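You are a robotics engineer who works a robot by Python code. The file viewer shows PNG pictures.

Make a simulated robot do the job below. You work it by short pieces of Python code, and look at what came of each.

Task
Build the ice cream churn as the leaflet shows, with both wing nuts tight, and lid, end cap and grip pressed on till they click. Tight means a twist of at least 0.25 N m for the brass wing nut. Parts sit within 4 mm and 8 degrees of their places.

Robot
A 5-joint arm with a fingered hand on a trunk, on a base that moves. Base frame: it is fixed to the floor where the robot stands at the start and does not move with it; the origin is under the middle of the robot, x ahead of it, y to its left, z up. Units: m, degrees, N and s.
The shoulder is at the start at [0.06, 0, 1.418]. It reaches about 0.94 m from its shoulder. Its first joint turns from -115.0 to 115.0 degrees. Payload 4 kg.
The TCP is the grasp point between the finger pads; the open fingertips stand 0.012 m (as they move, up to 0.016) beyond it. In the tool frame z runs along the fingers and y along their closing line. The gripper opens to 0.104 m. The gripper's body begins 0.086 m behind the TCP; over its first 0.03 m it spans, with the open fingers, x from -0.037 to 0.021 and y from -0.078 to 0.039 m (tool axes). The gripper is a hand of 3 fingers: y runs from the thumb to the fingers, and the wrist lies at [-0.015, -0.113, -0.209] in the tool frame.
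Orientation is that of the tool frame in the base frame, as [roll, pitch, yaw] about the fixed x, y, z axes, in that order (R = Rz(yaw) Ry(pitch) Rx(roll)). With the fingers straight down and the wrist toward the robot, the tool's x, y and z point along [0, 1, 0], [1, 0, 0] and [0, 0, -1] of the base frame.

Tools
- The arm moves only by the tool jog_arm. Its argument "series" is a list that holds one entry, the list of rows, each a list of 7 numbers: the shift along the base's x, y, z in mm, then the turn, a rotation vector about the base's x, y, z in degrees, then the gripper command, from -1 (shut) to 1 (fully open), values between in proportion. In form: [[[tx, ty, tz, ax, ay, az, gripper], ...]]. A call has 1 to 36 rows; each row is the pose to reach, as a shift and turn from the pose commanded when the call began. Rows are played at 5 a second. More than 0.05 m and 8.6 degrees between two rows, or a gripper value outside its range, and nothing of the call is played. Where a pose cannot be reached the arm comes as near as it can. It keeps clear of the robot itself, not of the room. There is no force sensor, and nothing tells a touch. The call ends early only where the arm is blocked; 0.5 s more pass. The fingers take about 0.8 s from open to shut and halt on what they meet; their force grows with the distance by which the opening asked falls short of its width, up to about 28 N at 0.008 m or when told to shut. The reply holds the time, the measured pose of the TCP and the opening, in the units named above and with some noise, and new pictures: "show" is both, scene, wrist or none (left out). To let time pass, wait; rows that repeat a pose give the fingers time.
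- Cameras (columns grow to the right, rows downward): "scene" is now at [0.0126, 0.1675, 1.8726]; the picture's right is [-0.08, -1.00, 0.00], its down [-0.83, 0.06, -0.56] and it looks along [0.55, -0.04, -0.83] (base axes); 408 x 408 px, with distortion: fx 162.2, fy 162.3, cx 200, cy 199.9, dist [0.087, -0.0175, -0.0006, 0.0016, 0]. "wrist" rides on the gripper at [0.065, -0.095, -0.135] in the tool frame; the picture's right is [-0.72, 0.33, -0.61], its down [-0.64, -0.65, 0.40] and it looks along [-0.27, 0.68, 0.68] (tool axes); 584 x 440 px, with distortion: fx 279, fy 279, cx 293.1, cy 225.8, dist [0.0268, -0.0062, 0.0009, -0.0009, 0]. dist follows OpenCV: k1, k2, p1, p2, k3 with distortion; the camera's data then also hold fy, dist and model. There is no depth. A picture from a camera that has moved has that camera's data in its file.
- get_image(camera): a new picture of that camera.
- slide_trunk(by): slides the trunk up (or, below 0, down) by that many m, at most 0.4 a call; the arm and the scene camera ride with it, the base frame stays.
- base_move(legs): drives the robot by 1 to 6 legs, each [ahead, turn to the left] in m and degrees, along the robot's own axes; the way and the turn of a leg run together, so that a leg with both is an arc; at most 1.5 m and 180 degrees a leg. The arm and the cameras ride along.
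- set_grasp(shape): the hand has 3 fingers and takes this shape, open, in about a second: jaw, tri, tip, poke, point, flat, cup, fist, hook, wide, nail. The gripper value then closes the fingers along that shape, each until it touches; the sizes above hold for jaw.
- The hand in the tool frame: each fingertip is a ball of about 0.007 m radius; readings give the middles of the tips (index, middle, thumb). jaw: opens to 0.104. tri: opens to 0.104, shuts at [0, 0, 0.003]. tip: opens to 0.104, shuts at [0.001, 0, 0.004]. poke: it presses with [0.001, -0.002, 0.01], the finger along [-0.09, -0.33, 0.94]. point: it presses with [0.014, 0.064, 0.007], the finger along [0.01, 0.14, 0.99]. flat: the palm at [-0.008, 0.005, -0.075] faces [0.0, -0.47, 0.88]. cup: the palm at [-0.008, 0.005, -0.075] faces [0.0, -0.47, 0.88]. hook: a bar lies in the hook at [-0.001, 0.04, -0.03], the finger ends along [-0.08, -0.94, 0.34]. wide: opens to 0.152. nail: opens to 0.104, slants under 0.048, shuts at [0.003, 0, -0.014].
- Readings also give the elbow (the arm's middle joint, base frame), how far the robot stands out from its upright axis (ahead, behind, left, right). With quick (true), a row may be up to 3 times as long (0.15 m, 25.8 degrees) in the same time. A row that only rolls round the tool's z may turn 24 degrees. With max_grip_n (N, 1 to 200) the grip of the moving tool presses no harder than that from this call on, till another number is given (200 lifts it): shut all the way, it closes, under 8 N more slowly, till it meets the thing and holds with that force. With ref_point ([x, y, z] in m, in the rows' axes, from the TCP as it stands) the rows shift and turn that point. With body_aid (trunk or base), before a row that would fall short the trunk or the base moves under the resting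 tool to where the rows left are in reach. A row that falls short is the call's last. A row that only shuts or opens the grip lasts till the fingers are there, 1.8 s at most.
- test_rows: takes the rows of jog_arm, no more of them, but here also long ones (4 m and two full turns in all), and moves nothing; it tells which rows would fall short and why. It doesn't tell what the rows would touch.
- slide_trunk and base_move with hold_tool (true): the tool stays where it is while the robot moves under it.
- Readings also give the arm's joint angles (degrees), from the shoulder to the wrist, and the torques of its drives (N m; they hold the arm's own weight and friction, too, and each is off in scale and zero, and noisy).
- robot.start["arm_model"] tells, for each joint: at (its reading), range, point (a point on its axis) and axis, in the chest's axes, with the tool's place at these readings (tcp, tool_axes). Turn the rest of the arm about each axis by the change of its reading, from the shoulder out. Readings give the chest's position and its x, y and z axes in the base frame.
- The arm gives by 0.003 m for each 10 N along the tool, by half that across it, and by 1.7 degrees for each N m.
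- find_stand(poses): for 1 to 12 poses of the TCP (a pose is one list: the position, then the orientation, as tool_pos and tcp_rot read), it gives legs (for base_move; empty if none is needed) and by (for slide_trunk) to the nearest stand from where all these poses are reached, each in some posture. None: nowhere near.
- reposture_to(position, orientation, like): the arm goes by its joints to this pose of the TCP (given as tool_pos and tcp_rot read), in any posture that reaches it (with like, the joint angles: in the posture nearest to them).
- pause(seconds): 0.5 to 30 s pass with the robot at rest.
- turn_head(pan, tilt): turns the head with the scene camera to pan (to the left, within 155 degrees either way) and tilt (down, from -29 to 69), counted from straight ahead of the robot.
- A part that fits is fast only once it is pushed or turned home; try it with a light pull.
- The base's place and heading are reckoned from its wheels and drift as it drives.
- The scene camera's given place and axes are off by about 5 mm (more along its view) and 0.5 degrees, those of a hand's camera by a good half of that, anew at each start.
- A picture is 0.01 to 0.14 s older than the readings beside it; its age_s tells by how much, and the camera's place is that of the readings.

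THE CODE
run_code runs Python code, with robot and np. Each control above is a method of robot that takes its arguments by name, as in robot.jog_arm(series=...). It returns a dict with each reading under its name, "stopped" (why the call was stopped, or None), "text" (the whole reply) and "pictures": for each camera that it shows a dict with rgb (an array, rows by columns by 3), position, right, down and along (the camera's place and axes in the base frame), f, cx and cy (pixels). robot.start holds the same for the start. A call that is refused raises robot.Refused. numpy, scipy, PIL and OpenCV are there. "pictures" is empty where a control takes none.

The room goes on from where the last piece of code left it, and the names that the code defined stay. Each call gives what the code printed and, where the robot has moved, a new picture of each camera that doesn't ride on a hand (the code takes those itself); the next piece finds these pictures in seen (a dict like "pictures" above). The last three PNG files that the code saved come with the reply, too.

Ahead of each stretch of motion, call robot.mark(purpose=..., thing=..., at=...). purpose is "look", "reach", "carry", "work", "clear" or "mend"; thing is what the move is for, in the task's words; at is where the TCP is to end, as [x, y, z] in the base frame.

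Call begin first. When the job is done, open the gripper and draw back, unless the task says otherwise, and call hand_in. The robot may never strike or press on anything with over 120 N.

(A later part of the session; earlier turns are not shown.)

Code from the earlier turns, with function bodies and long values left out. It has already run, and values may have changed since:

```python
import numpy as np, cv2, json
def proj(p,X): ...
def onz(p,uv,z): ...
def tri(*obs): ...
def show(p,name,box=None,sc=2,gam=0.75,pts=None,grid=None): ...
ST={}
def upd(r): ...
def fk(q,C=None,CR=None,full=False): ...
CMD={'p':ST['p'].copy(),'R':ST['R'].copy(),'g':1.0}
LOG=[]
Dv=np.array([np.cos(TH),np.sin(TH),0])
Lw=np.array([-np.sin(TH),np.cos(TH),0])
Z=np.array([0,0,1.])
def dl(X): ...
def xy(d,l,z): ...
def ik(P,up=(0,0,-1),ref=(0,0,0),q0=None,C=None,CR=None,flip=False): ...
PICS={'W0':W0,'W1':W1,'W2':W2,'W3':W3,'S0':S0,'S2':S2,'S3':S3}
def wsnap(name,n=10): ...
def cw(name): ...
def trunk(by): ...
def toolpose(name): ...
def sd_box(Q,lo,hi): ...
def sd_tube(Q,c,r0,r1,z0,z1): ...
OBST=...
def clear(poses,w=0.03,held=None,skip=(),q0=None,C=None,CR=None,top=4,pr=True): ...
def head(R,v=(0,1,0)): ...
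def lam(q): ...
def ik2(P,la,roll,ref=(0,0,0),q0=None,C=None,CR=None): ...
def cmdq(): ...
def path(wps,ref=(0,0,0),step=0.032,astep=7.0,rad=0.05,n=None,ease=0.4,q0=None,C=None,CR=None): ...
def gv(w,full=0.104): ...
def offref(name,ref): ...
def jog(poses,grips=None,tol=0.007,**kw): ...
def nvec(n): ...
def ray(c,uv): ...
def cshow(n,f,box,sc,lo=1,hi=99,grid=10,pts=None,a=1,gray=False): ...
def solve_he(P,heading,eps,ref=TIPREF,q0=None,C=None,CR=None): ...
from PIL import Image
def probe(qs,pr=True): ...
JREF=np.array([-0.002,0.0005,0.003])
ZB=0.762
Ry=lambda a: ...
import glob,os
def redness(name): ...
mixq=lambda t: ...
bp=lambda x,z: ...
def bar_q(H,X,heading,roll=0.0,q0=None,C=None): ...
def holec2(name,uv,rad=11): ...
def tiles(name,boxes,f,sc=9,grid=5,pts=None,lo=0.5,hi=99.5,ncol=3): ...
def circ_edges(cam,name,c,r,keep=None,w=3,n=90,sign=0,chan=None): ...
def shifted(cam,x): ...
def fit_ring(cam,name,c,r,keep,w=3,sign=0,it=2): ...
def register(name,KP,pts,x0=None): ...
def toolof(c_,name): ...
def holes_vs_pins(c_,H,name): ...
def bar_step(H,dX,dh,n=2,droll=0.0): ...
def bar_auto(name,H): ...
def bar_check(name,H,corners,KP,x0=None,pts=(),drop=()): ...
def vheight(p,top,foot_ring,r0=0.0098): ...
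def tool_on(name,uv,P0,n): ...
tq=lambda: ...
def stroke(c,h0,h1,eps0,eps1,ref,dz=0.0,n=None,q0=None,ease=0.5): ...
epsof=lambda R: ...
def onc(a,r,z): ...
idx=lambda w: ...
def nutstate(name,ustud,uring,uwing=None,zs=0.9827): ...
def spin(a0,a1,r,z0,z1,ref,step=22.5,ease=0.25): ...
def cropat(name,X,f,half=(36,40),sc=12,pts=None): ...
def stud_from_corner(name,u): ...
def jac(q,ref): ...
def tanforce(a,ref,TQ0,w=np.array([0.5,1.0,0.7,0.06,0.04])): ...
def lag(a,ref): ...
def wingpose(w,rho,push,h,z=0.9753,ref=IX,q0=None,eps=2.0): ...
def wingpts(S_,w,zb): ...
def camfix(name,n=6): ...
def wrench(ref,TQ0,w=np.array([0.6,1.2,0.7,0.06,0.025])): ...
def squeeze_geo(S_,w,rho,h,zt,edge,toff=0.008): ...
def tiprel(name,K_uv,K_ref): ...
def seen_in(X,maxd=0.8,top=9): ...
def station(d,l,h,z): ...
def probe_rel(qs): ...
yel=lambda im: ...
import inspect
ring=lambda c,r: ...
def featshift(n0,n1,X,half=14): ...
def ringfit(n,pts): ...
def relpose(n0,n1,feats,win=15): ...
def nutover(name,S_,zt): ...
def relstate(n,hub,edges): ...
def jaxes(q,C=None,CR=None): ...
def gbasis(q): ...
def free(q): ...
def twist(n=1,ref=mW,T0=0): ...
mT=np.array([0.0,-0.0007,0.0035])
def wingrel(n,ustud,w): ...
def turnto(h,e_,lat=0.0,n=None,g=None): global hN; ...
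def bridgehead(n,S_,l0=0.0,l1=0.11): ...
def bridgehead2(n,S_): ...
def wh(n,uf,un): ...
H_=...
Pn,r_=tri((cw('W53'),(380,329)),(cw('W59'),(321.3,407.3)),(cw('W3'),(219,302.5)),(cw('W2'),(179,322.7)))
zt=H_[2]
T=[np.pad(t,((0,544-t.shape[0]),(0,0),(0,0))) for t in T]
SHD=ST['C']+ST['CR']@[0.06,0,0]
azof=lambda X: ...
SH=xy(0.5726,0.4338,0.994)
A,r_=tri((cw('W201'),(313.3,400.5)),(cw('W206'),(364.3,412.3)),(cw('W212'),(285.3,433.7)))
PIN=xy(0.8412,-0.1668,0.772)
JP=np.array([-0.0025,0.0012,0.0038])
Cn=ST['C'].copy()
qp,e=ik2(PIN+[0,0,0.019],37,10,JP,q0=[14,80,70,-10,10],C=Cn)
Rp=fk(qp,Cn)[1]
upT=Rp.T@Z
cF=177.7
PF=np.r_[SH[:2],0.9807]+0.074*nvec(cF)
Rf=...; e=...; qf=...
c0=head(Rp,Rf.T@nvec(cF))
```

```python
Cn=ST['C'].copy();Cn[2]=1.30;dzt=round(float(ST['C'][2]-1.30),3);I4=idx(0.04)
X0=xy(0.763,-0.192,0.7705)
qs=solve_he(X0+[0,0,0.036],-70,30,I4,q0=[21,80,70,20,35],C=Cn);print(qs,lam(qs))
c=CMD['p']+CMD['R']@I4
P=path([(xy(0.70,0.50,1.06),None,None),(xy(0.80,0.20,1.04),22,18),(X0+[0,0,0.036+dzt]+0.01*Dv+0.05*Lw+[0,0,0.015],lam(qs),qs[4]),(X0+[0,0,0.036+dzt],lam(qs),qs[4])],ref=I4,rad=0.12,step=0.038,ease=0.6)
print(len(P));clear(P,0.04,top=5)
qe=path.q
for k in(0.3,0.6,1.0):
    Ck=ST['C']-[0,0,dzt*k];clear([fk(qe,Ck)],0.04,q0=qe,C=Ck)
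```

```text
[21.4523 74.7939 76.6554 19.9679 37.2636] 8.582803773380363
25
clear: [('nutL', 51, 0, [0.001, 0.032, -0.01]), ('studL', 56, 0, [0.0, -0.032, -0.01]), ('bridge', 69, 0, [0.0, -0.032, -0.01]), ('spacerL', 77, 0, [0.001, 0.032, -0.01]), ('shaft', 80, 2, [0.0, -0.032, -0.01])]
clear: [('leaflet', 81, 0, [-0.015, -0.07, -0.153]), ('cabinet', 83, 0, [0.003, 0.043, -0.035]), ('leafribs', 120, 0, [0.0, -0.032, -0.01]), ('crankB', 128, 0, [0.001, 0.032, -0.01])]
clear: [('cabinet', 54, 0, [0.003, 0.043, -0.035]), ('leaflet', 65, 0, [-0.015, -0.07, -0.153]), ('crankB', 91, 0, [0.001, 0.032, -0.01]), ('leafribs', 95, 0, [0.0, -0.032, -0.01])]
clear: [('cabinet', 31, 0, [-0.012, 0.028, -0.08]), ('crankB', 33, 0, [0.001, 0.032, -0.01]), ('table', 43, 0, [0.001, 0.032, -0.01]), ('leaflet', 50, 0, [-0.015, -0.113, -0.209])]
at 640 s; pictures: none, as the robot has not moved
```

```python
robot.mark(purpose='reach',thing='crank',at=[float(v) for v in fk(qs,Cn)[0]-[0,0,0.036]])
jog(P,gv(0.04));trunk(-dzt);print(ST['fingertips'])
W=wsnap('W253',12)
show(PICS['W253'],'w.png',sc=2,gam=0.7,pts=proj(cw('W253'),np.array([xy(0.768,-0.167,0.7747),PIN,PIN+[0,0,0.035]])))
```

```text
t 645.9 dl [ 0.7524 -0.1714  0.9679] err [-2.6  1.   0. ] [0.3 0.2 0.2] w 0.0394 q [21.5 74.8 76.7 20.2 37.2] tq [  0.47 -19.65  -4.76  -0.32  -0.12] zc 1.4444
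trunk None [0.2563 0.0822 1.3029] err [-1.8  1.5  0.3] t 648.2
[[0.0004, 0.028, 0.0034], [-0.0081, -0.0037, -0.0469], [-0.0002, -0.0285, 0.0029]]
W253 vs cmd: read [-1.8  1.5  0.3] [0.15 0.18 0.11] cam [-3.1 -0.   0.3] [0.08 0.06 0.22] fk [-1.7  0.9  1. ] [0.15 0.12 0.11]
at 648 s; pictures: scene, w.png
```

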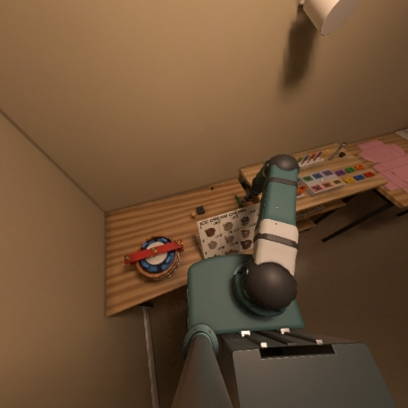

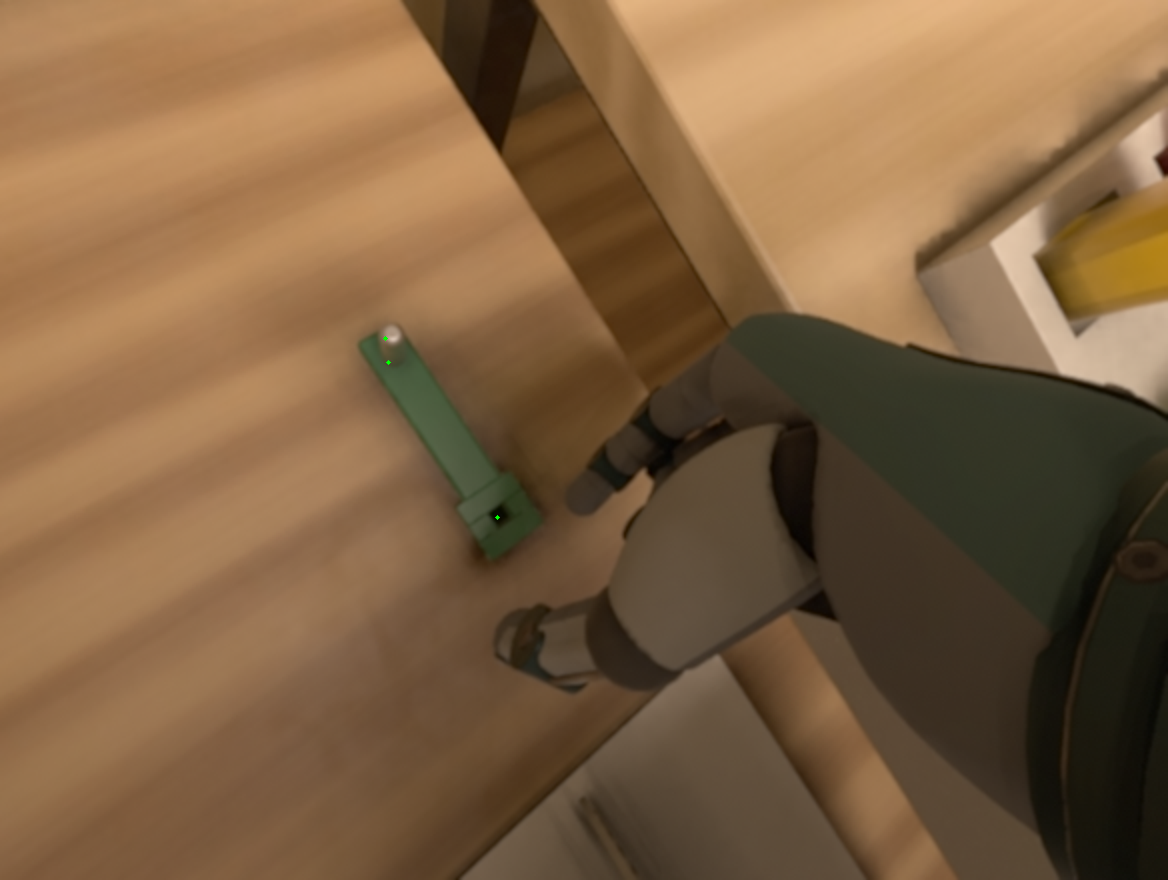

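```python
tiles('W253',[(172,155,217,200),(222,228,277,285)],'a.png',sc=14,ncol=2)
Image.open('a.png').save('b.png')
```

```text
at 648 s; pictures: a.png, b.png
```

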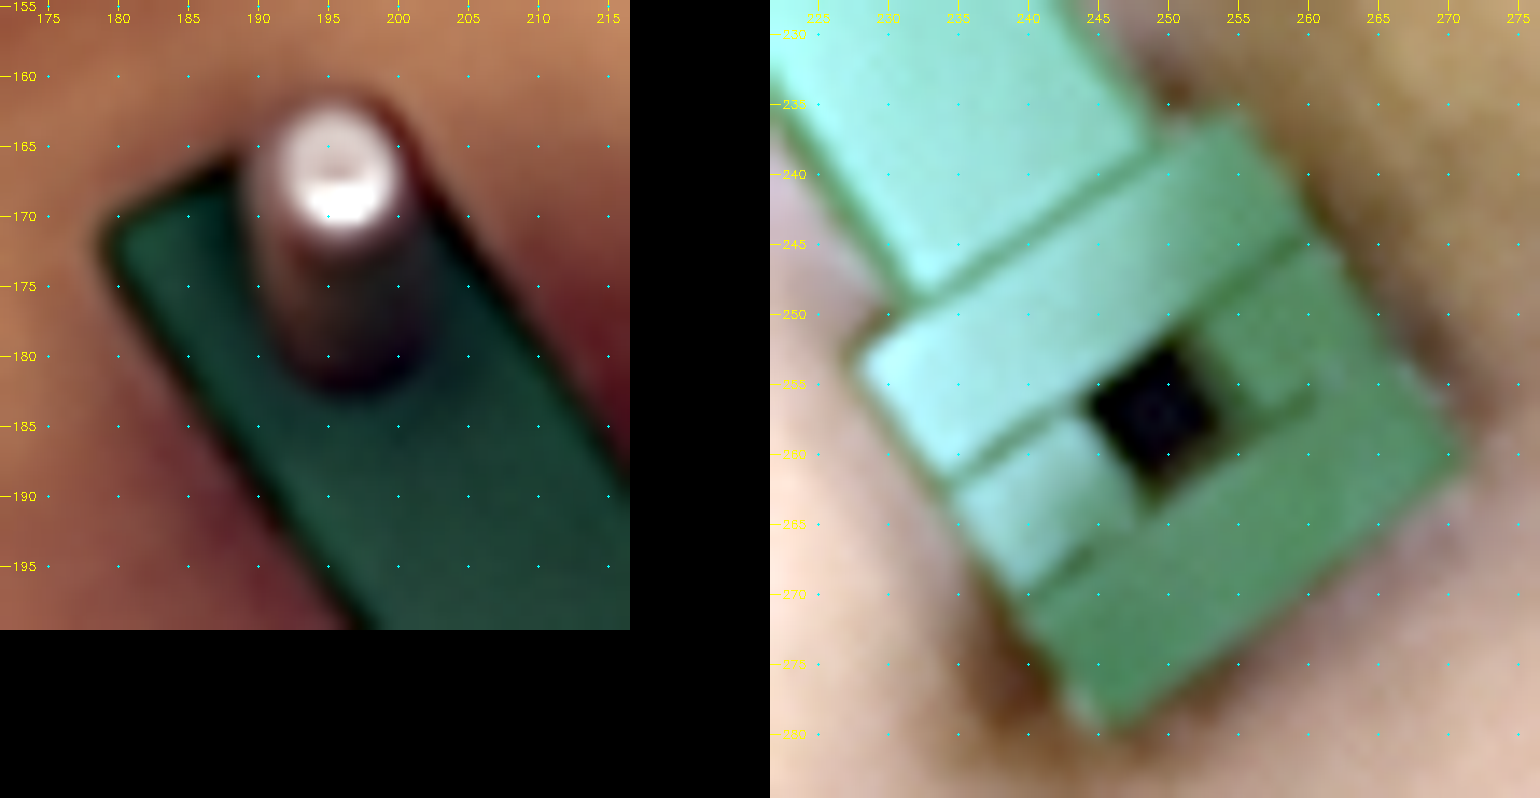

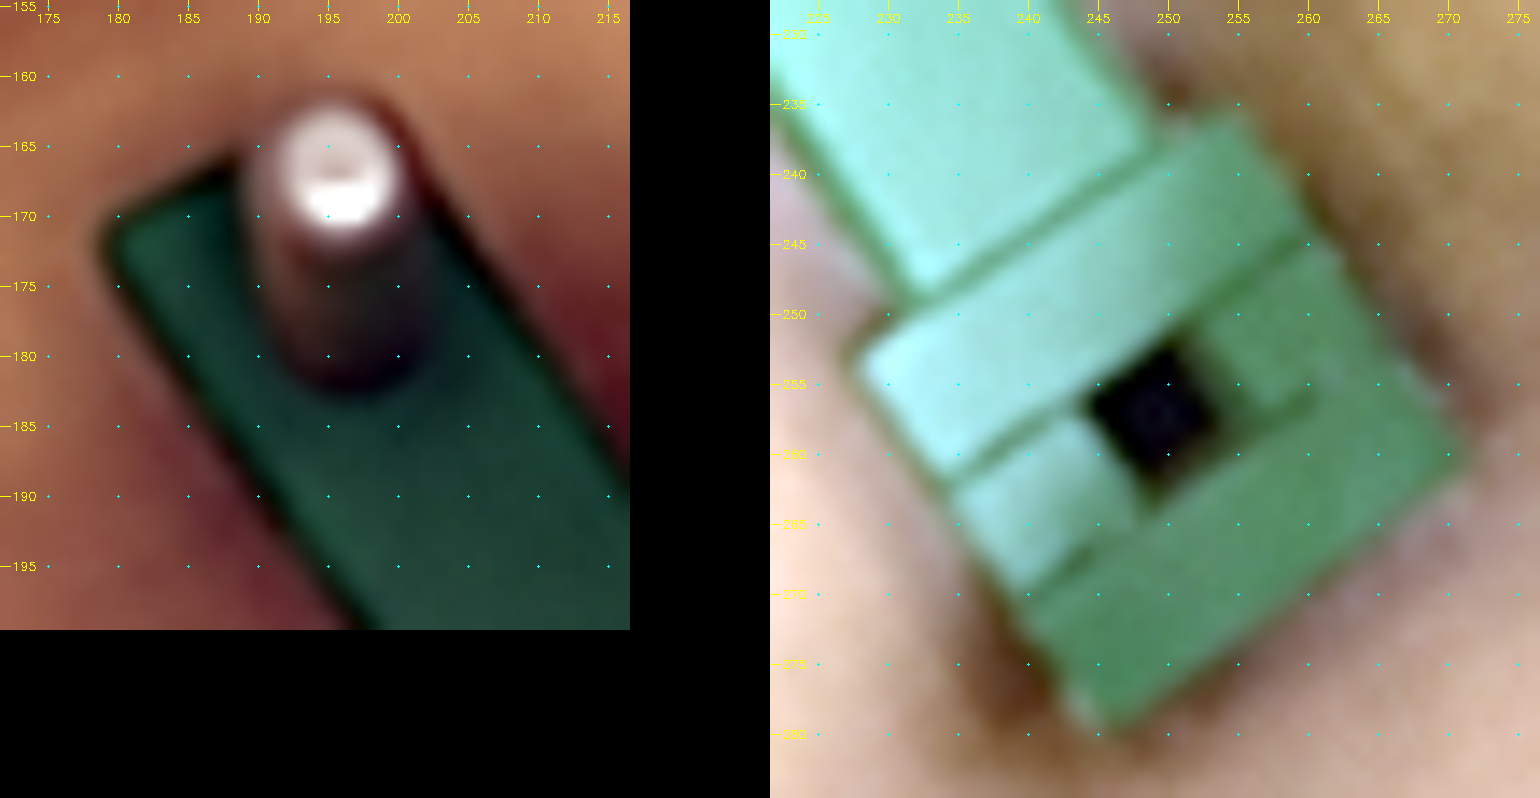

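```python
p=cw('W253')
A,r_=tri((cw('W201'),(313.3,400.5)),(cw('W206'),(364.3,412.3)),(cw('W212'),(285.3,433.7)),(p,(195.7,166.7)));print('pin top',dl(A),r_)
B,r_=tri((cw('W201'),(278.3,401)),(cw('W206'),(315.5,410.3)),(p,(196.7,177.5)));print('pin base',dl(B),r_)
for z in(0.772,0.775):
    Hh=onz(p,(249.6,257.3),z);print(z,'hole',dl(Hh),[((dl(onz(p,u,z))-dl(Hh))[:2]*1e3).round(1).tolist() for u in((227.3,253),(255,235.5),(271.3,260),(246,280),(244,256.7),(250.7,251.5),(255.5,259),(248.7,264),(196.7,177.5),(178.5,171.5),(232,250),(249.5,238.5))])
tp,tR=toolpose('W253');print(dl(tp+tR@PICS['W253']['tips'][0]),dl(CMD['p']+CMD['R']@I4))
```

```text
pin top [ 0.8422 -0.1693  0.8063] [0.0002 0.001  0.0012 0.0007]
pin base [ 0.8422 -0.1698  0.7724] [0.0004 0.0003 0.0001]
0.772 hole [ 0.7678 -0.1686  0.772 ] [[12.9, 12.3], [12.0, -13.5], [-12.2, -13.3], [-13.2, 12.4], [3.0, 3.4], [3.3, -3.3], [-3.9, -3.1], [-4.0, 3.6], [74.5, -1.3], [84.9, 7.3], [12.8, 8.1], [12.5, -8.4]]
0.775 hole [ 0.7682 -0.1683  0.775 ] [[12.8, 12.2], [11.9, -13.3], [-12.0, -13.1], [-13.0, 12.2], [3.0, 3.3], [3.3, -3.3], [-3.9, -3.1], [-3.9, 3.5], [73.5, -1.3], [83.8, 7.2], [12.6, 8.0], [12.4, -8.3]]
[ 0.7606 -0.1935  0.8073] [ 0.763  -0.192   0.8065]
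at 648 s; pictures: none, as the robot has not moved
```

```python
O=offref('W253',I4)*[0.7,0.7,0.5];print(O)
CI=xy(0.8398,-0.1696,0.7693)-O
def ballat(th,gap=0.0):
    c_=-0.8-th;return CI+(-0.0045+0.007*np.radians(th)-0.072)*nvec(c_)-(0.0196+gap)*nvec(c_+90)
def swing(ths,q):
    P=[]
    for th in ths: q=solve_he(ballat(th),-70,30,I4,q0=q);assert solve_he.e<0.05;P.append(fk(q))
    return P
q=cmdq();P=[]
for dz,gap in((0.028,0.004),(0.016,0.004),(0.006,0.004),(0.001,0.0035),(0,0.0015)):
    q=solve_he(ballat(0,gap)+[0,0,dz],-70,30,I4,q0=q);P.append(fk(q))
s=np.linspace(0,1,17)[1:];P+=swing(80*(0.35*s+0.65*(3*s**2-2*s**3)),q)
clear(P,0.04,skip=('crankB',))
robot.mark(purpose='work',thing='crank',at=[float(v) for v in P[-1][0]])
jog(P,gv(0.04));print(ST['fingertips'])
W=wsnap('W254',10)
show(PICS['W254'],'w.png',sc=2,gam=0.7)
```

```text
[-0.0022 -0.      0.0001]
clear: [('table', 6, 20, [0.001, 0.032, -0.01]), ('cabinet', 18, 3, [-0.006, 0.014, -0.1]), ('leaflet', 35, 7, 'arm'), ('leafribs', 71, 9, [-0.008, -0.052, -0.112])]
t 652.7 dl [ 0.8038 -0.086   0.788 ] err [0.  0.1 1.5] [-0.1 -0.  -0.2] w 0.0394 q [11.7 80.1 74.1 15.6 48.8] tq [  0.37 -19.14  -4.69  -0.31  -0.09] zc 1.3029
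[[0.0004, 0.028, 0.0034], [-0.0081, -0.0037, -0.0469], [-0.0002, -0.0285, 0.0029]]
W254 vs cmd: read [0.  0.1 1.5] [-0.09 -0.03 -0.21] cam [-2.3 -1.   2. ] [-0.18 -0.07 -0.15] fk [-1.   0.2  1.1] [-0.04 -0.08 -0.25]
at 653 s; pictures: scene, w.png
```

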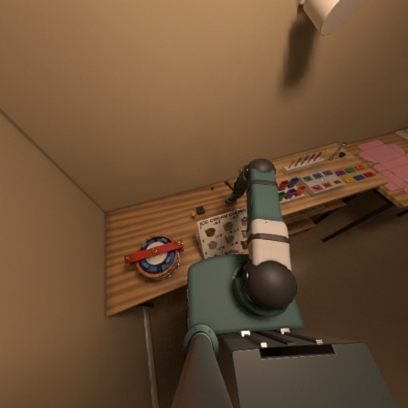

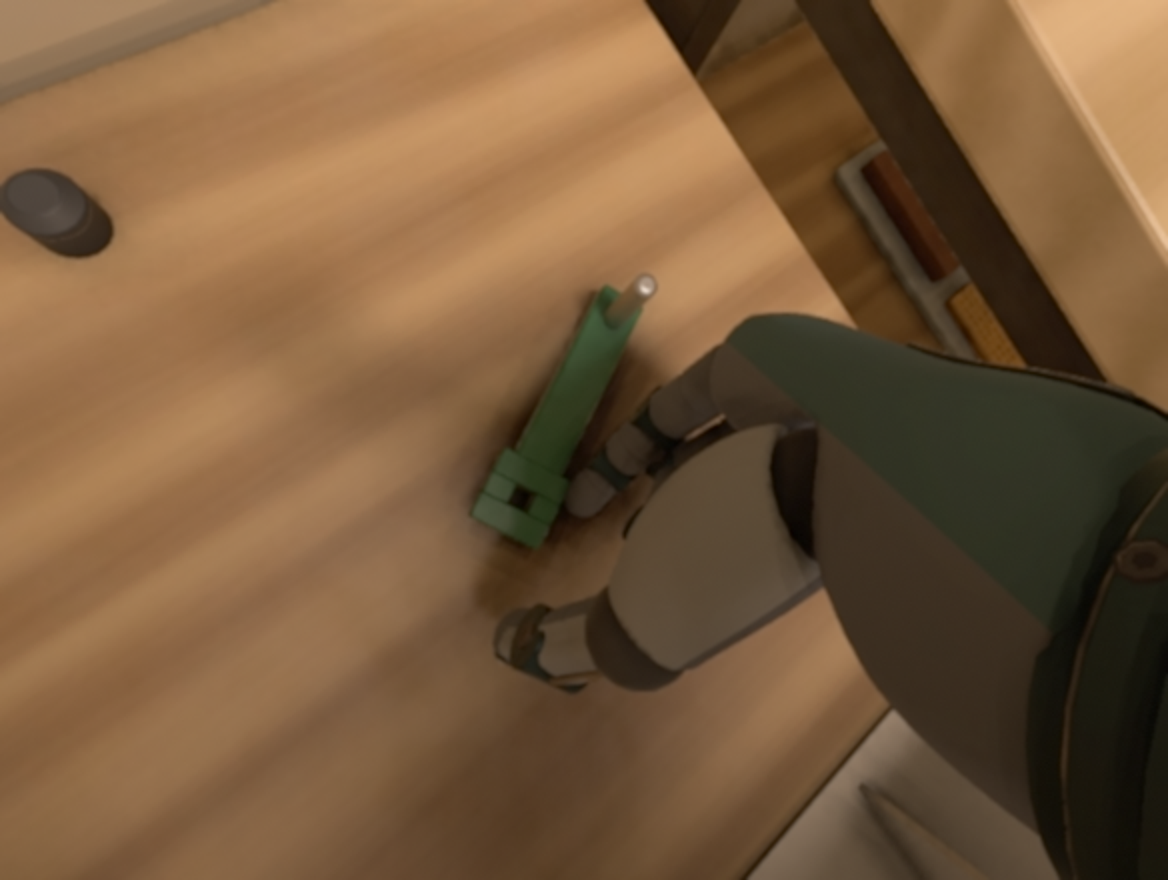

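```python
def crankpose(n,uh,ut):
    p=cw(n);Hh=onz(p,uh,0.7724);Pt=onz(p,ut,0.8063);v=dl(Pt)-dl(Hh);c_=np.degrees(np.arctan2(v[1],v[0]));print(n,'hole',dl(Hh).round(4),'pin',dl(Pt).round(4),'heading %.1f len %.1f'%(c_,np.hypot(*v[:2])*1e3));return Hh,Pt,c_
def needc(Pt,roll=10):
    qp,e=ik2(np.r_[Pt[:2],0.791],37,roll,JP,q0=[14,80,70,-10,roll]);Rp=fk(qp)[1]
    qf,e=ik(PF+[0,0,0.019],Rp.T@Z,JP,q0=[-70,60,100,55,-165]);return head(Rp,fk(qf)[1].T@nvec(cF))
tiles('W254',[(290,130,335,175),(232,220,292,280)],'a.png',sc=13,ncol=2);Image.open('a.png').save('b.png')
Hh,Pt,c_=crankpose('W254',(260.5,249),(323,142.5));print(needc(Pt))
```

```text
W254 hole [ 0.8228 -0.0896  0.7724] pin [ 0.8556 -0.156   0.8063] heading -63.8 len 74.1
-88.75358539868213
at 653 s; pictures: a.png, b.png
```

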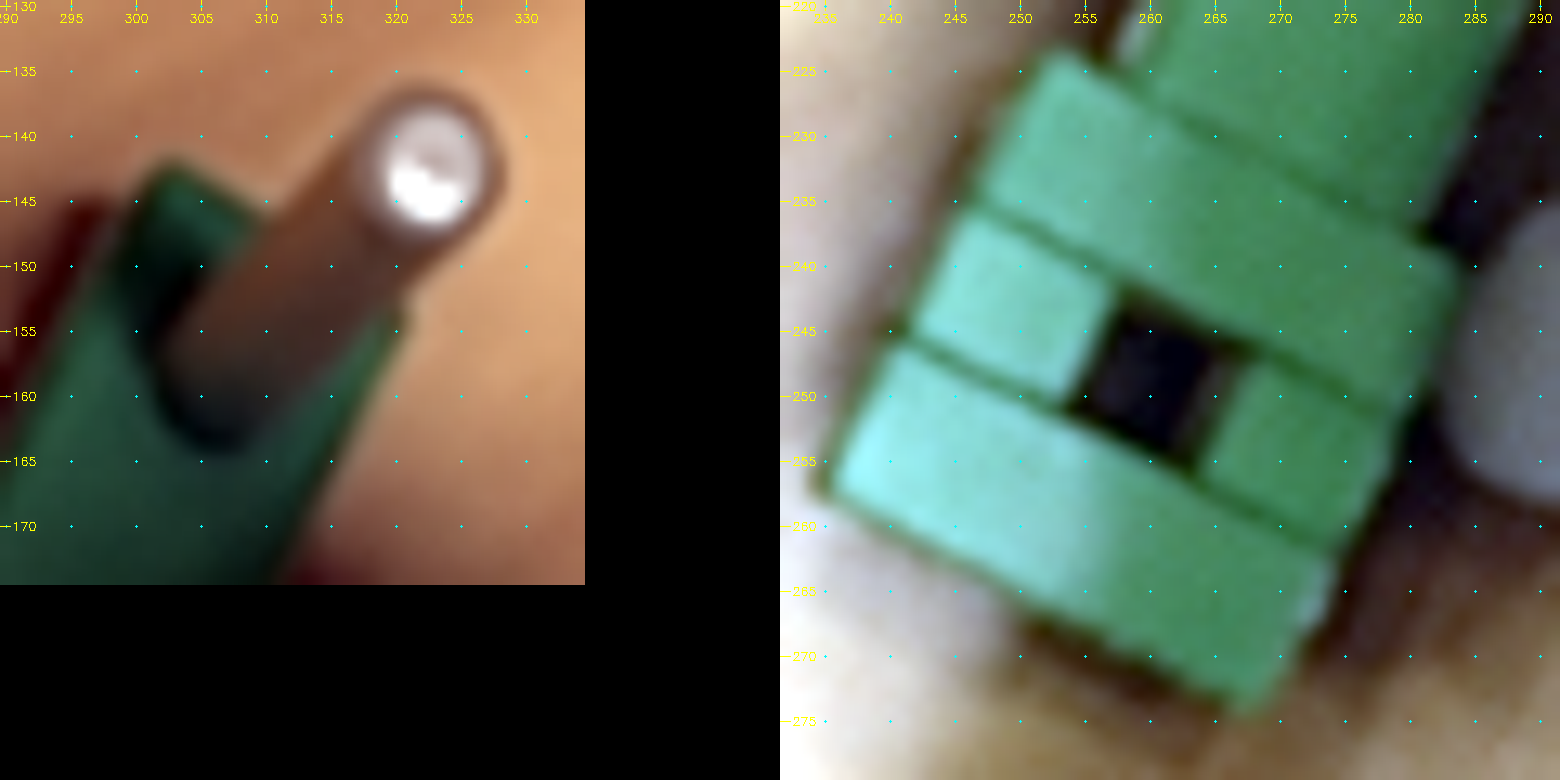

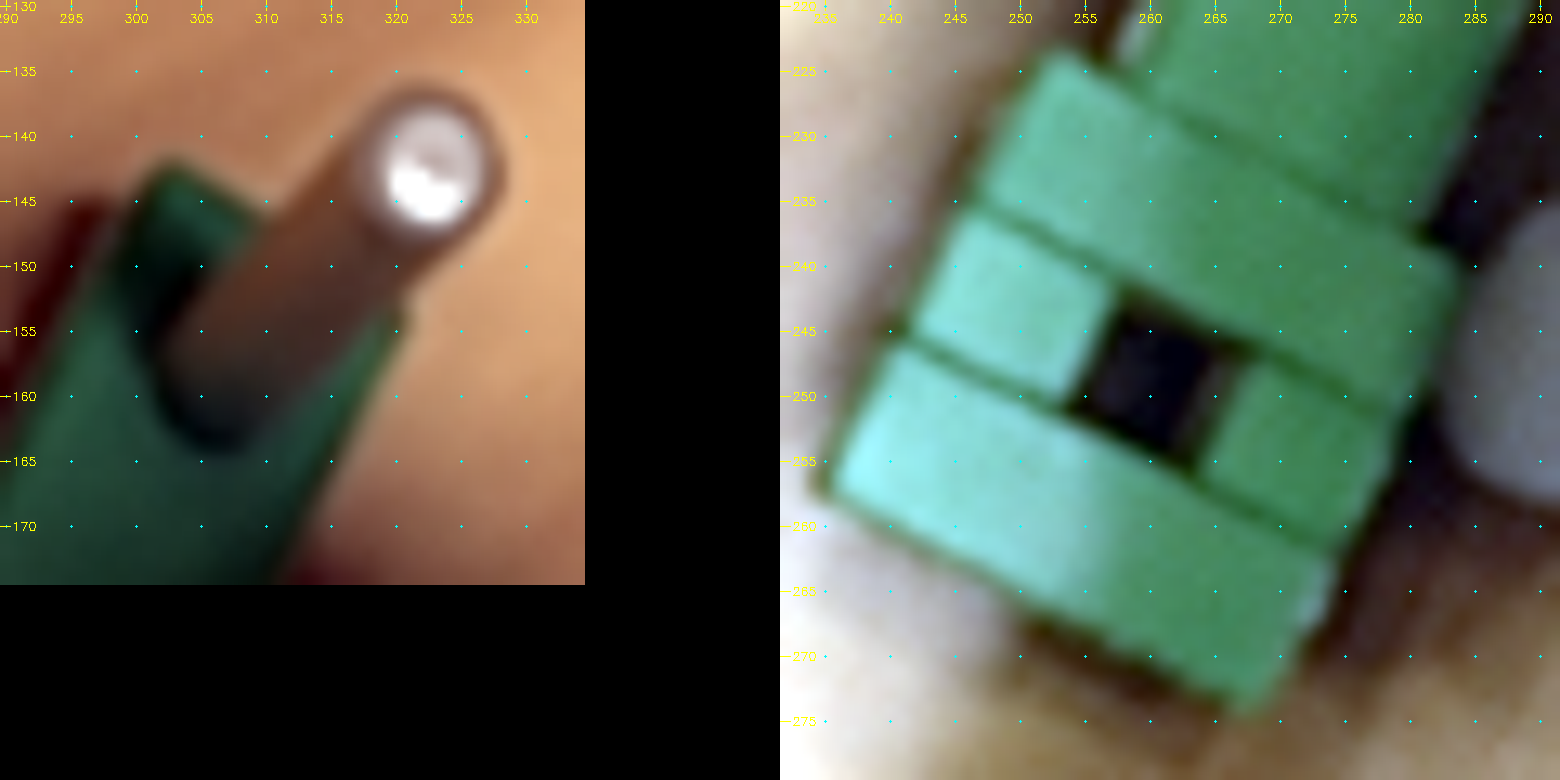

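```python
p=cw('W238')
for a_,b_,z in(((96.5,217),(89.5,227),0.9707),((70.7,214),(65.5,221.5),0.994),((61,210.5),(56,217.5),0.994),((64.5,206.3),(79.5,213.7),0.991),((54,219.5),(69,227),0.991)):
    v=dl(onz(p,a_,z))-dl(onz(p,b_,z));print(np.degrees(np.arctan2(v[1],v[0])).round(1),(np.hypot(*v[:2])*1e3).round(1))
p=cw('W252');print([np.degrees(np.arctan2(*(dl(onz(p,a_,z))-dl(onz(p,b_,z)))[1::-1])).round(1) for a_,b_,z in(((249.2,277),(248.3,438),0.9627),((203,273),(188,438),0.9567))])
tp,tR=toolpose('W254');b0=tp+tR@PICS['W254']['tips'][0];v=b0-Hh;print('ball in crank',v@nvec(c_)*1e3,v@nvec(c_+90)*1e3,b0[2])
T=[]
for n in('W211','W235'):
    X=xy(0.575,0.4335,0.985);T.append(cropat(n,X,'t1.png',half=(28,22),sc=14))
os.remove('t1.png');Image.fromarray(np.hstack(T)).save('a.png')
```

```text
-2.8 5.9
-1.8 3.7
-2.3 3.4
86.9 6.3
85.7 6.2
[np.float64(87.9), np.float64(87.4)]
ball in crank 11.699595680803021 -19.54980130671806 0.7716966775851641
at 653 s; pictures: a.png
```

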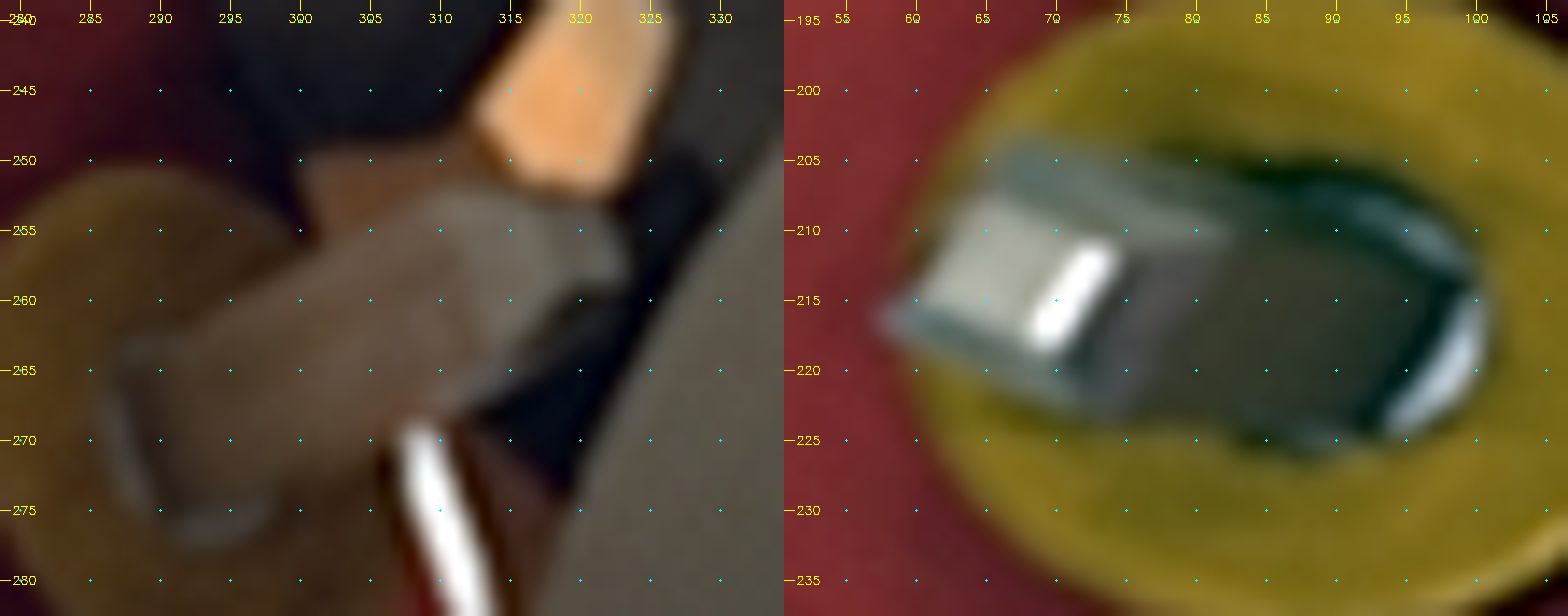

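```python
cF=177.5;PF=np.r_[SH[:2],0.9807]+0.0748*nvec(cF)
bc=CMD['p']+CMD['R']@I4;O=b0-bc;O[2]=0
IC=Hh+0.091*nvec(c_)-O;IC[2]=bc[2]-0.0012
def ball2(th,x,gap): cc=c_-th;return IC+(x-0.091)*nvec(cc)-(0.0196+gap)*nvec(cc+90)
pts=[ball2(0,0.010,0.0028),ball2(0,0.003,0.0032),ball2(0,-0.001,0.001)]+[ball2(th,-0.001+0.007*np.radians(th),0) for th in(3,8,14,19.5,23,24)]
q=cmdq();P=[]
for X in pts: q=solve_he(X,-70,30,I4,q0=q);P.append(fk(q))
jog(P,gv(0.04));W=wsnap('W255',10)
show(PICS['W255'],'w.png',(200,100,420,320),sc=5,gam=0.7,grid=10)
```

```text
t 654.8 dl [ 0.8331 -0.0592  0.786 ] err [0.1 1.2 0.7] [0.2 0.2 0.1] w 0.0391 q [ 8.1 82.  69.6 17.8 52.7] tq [  0.19 -19.14  -5.02  -0.34  -0.07] zc 1.3029
W255 vs cmd: read [0.1 1.2 0.7] [0.22 0.24 0.06] cam [-0.3 -0.5  1.7] [-0.01  0.14  0.16] fk [-0.9  0.9  0.6] [0.15 0.22 0.13]
at 655 s; pictures: scene, w.png
```

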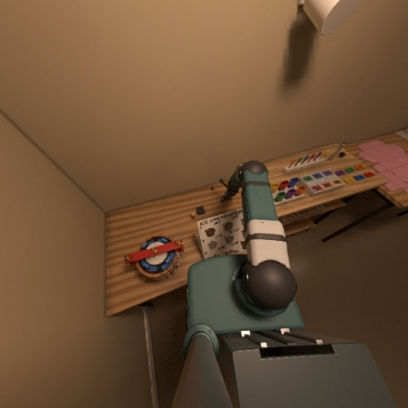

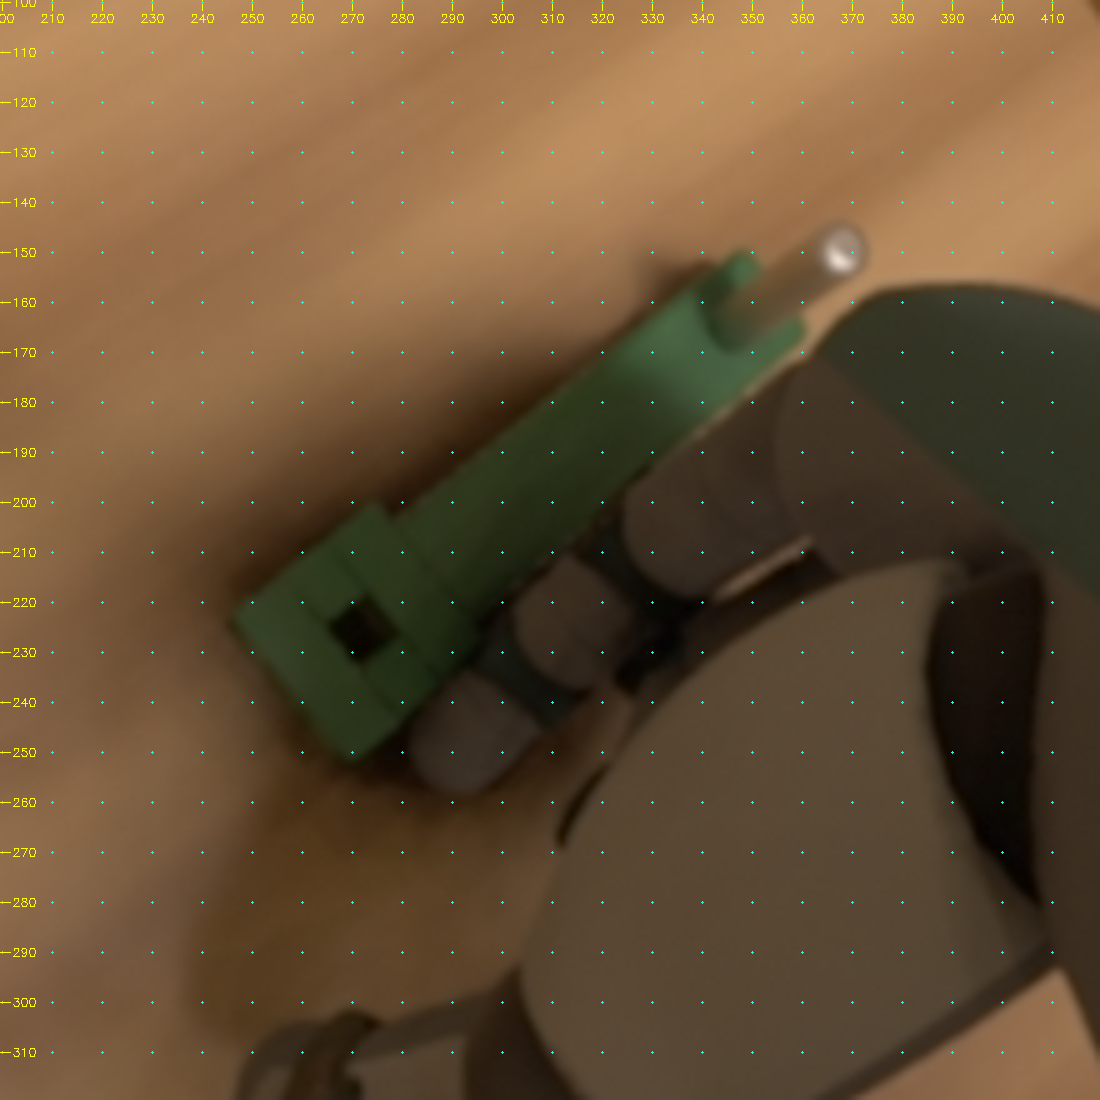

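```python
Hh,Pt,c_=crankpose('W255',(272.2,225.2),(368,149.5));print([round(needc(Pt,r_),1) for r_ in(10,13)])
print([(n,p_['tips'].round(4).tolist()) for n,p_ in PICS.items() if 'tips' in p_ and len(p_['tips'])==3 and p_['tips'][1][2]>-0.02 and p_['tips'][0][1]<0.022][:30])
```

```text
W255 hole [ 0.8627 -0.0791  0.7724] pin [ 0.866  -0.153   0.8063] heading -87.5 len 73.9
[np.float64(-88.4), np.float64(-88.8)]
[('W14', [[0.0051, 0.0076, 0.0038], [-0.0116, 0.0077, 0.0036], [0.0005, -0.0154, 0.0029]]), ('W15', [[0.0073, 0.0072, 0.0029], [-0.0101, 0.0068, 0.004], [0.0016, -0.0152, 0.0037]]), ('W16', [[0.006, 0.0001, 0.0002], [-0.0098, -0.0001, 0.0008], [0.0017, -0.0209, 0.0039]]), ('W17', [[0.006, 0.0028, 0.0018], [-0.0073, 0.0037, 0.0022], [0.0054, -0.016, 0.0034]]), ('W18', [[0.0049, -0.001, -0.0002], [-0.0119, 0.0033, 0.0033], [0.0044, -0.0131, 0.0013]]), ('W19', [[0.0054, -0.0023, 0.0002], [-0.0079, 0.0058, 0.003], [0.0016, -0.0163, 0.0045]]), ('W119', [[0.0057, 0.0216, 0.0037], [-0.0113, 0.0221, 0.0044], [0.0005, -0.023, 0.003]]), ('W120', [[0.0068, 0.0115, 0.0039], [-0.0107, 0.0137, 0.0039], [0.0, -0.0156, 0.003]]), ('W121', [[0.0066, 0.0109, 0.0035], [-0.0107, 0.013, 0.005], [0.0, -0.0156, 0.003]]), ('W122', [[0.0066, 0.0109, 0.0035], [-0.0107, 0.013, 0.005], [0.0, -0.0156, 0.003]]), ('W123', [[0.0066, 0.0109, 0.0035], [-0.0107, 0.013, 0.005], [0.0, -0.0156, 0.003]]), ('W124', [[0.0066, 0.0109, 0.0035], [-0.0106, 0.0129, 0.0036], [0.0015, -0.0143, 0.0033]]), ('W125', [[0.0066, 0.0109, 0.0035], [-0.0106, 0.0129, 0.0036], [0.0015, -0.0143, 0.0033]]), ('W126', [[0.0066, 0.0109, 0.0035], [-0.0106, 0.0129, 0.0036], [0.0015, -0.0143, 0.0033]]), ('W129', [[0.006, 0.0186, 0.0039], [-0.0113, 0.0189, 0.0034], [-0.0009, -0.0218, 0.0029]]), ('W130', [[0.006, 0.0174, 0.0038],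 [-0.0113, 0.0189, 0.0034], [-0.0003, -0.0188, 0.0025]]), ('W131', [[0.0056, 0.016, 0.0036], [-0.0113, 0.0189, 0.0034], [-0.0003, -0.0188, 0.0025]]), ('W132', [[0.0056, 0.016, 0.0036], [-0.0113, 0.0189, 0.0034], [-0.0003, -0.0188, 0.0025]]), ('W133', [[0.0064, 0.0166, 0.0026], [-0.0113, 0.0189, 0.0034], [-0.0003, -0.0188, 0.0025]]), ('W134', [[0.0064, 0.0166, 0.0026], [-0.0113, 0.0189, 0.0034], [-0.0002, -0.0212, 0.003]]), ('W135', [[0.0064, 0.0166, 0.0026], [-0.0114, 0.0187, 0.004], [-0.0002, -0.0198, 0.0021]]), ('W136', [[0.0064, 0.0166, 0.0026], [-0.0115, 0.0173, 0.0033], [-0.0002, -0.0198, 0.0021]]), ('W137', [[0.0064, 0.0166, 0.0026], [-0.0105, 0.0193, 0.0039], [-0.0002, -0.0198, 0.0021]]), ('W138', [[0.0064, 0.0166, 0.0026], [-0.0105, 0.0193, 0.0039], [-0.0002, -0.0198, 0.0021]]), ('W142', [[0.0061, 0.0105, 0.0038], [-0.0111, 0.015, 0.0036], [0.0002, -0.0147, 0.0029]]), ('W143', [[0.0059, 0.01, 0.0043], [-0.0111, 0.015, 0.0036], [0.0002, -0.0147, 0.0029]]), ('W144', [[0.0059, 0.01, 0.0043], [-0.0111, 0.015, 0.0036], [-0.0005, -0.0143, 0.0034]]), ('W145', [[0.0059, 0.01, 0.0043], [-0.0118, 0.0143, 0.0039], [-0.0005, -0.0143, 0.0034]]), ('W146', [[0.0065, 0.0093, 0.0042], [-0.0118, 0.0143, 0.0039], [-0.0005, -0.0143, 0.0034]]), ('W147', [[0.0064, 0.0073, 0.0044], [-0.0112, 0.0143, 0.0035], [-0.0008, -0.0141, 0.002]])]
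at 655 s; pictures: none, as the robot has not moved
```

```python
JP=np.array([-0.0026,-0.0012,0.0035])
OBST['crankB']=lambda Q:np.minimum(sd_tube(Q,[0.866,-0.153],0,0.0045,0.762,0.8063),sd_box(Q,[0.85,-0.165,0.762],[0.877,-0.066,0.7724]))
c=CMD['p']+CMD['R']@JP;q0=cmdq()
g=np.r_[Pt[:2],0.7895]
P=path([c+[0,0,0.035]-0.006*Dv,(g+[0,0,0.05],33,16),(g+[0,0,0.036],37,11)],ref=JP,rad=0.03,ease=0.5,astep=7.5,step=0.028);print(len(P));clear(P[1:],0.04)
robot.mark(purpose='reach',thing='crank',at=[float(v) for v in g+[0,0,0.0035]])
jog(P,gv(0.04))
r=upd(robot.set_grasp(shape='jaw'));CMD['g']=1.0;LOG.append(r['text'])
W=wsnap('W256',10)
show(PICS['W256'],'w.png',sc=2,gam=0.7,pts=proj(cw('W256'),np.array([Hh,Pt])))
```

```text
8
clear: [('crankB', 20, 2, [0.001, 0.032, -0.01]), ('table', 43, 0, [0.001, 0.032, -0.01]), ('leaflet', 69, 6, 'arm'), ('cabinet', 88, 5, [-0.012, 0.027, -0.064])]
t 657.4 dl [ 0.8683 -0.151   0.829 ] err [ 0.2  0.9 -0.3] [-0.  -0.  -0.1] w 0.0391 q [ 13.   77.7  76.2 -10.9  11. ] tq [  0.29 -19.19  -5.24  -0.6   -0.05] zc 1.3029
W256 vs cmd: read [ 0.2  0.9 -0.4] [-0.01 -0.02 -0.07] cam [-0.5  0.4 -0. ] [-0.07 -0.02  0.12] fk [-0.5  0.7  0.3] [ 0.   -0.    0.02]
at 659 s; pictures: scene, w.png
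```

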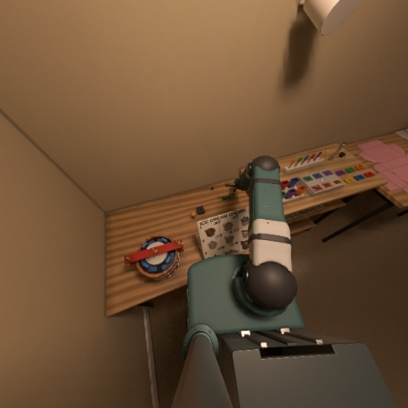

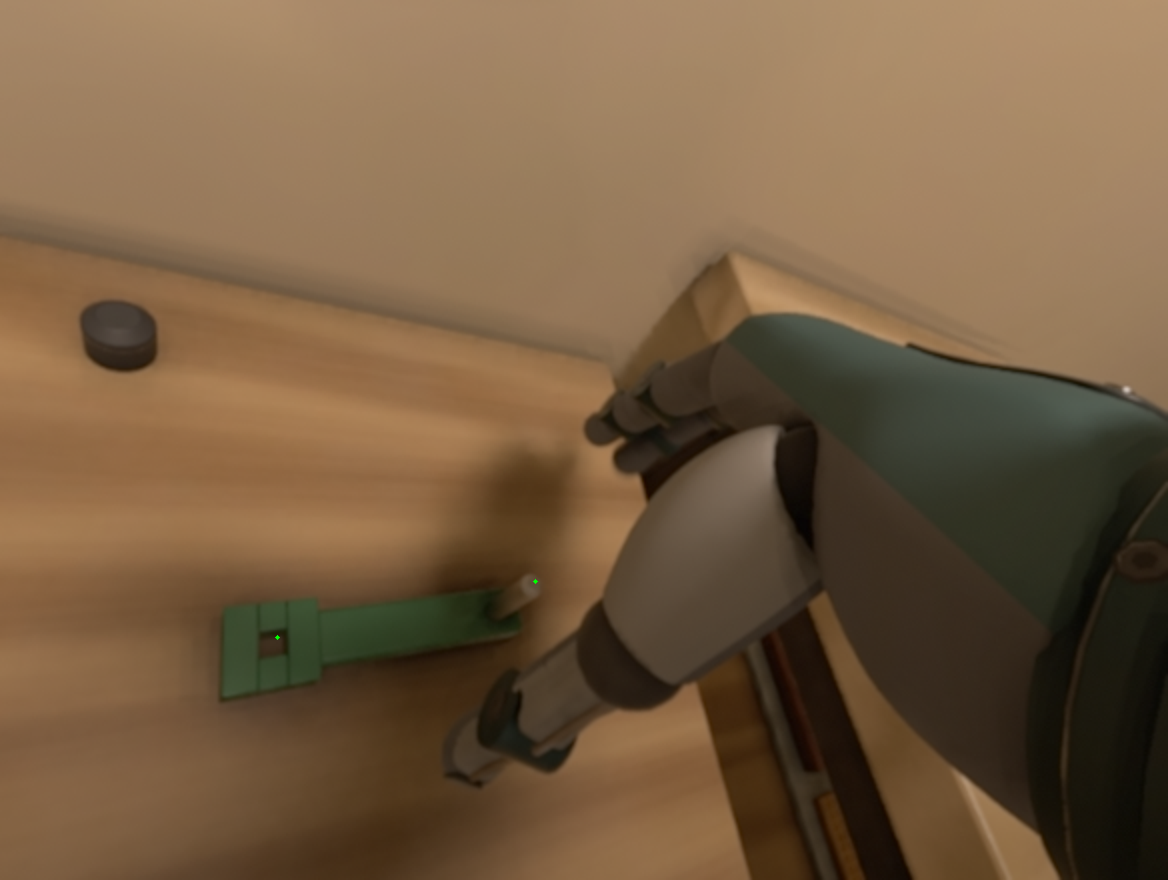

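```python
tiles('W256',[(240,280,280,320),(105,293,168,355)],'a.png',sc=13,ncol=2);Image.open('a.png').save('b.png')
for a_,b_ in(((272.2,225.2),(136.5,321.5)),((368,149.5),(265.5,292.5))):
    X,r_=tri((cw('W255'),a_),(cw('W256'),b_));print(dl(X),r_)
```

```text
[ 0.8623 -0.0794  0.768 ] [0.0008 0.0008]
[ 0.8656 -0.1536  0.804 ] [0.0009 0.0009]
at 659 s; pictures: a.png, b.png
```

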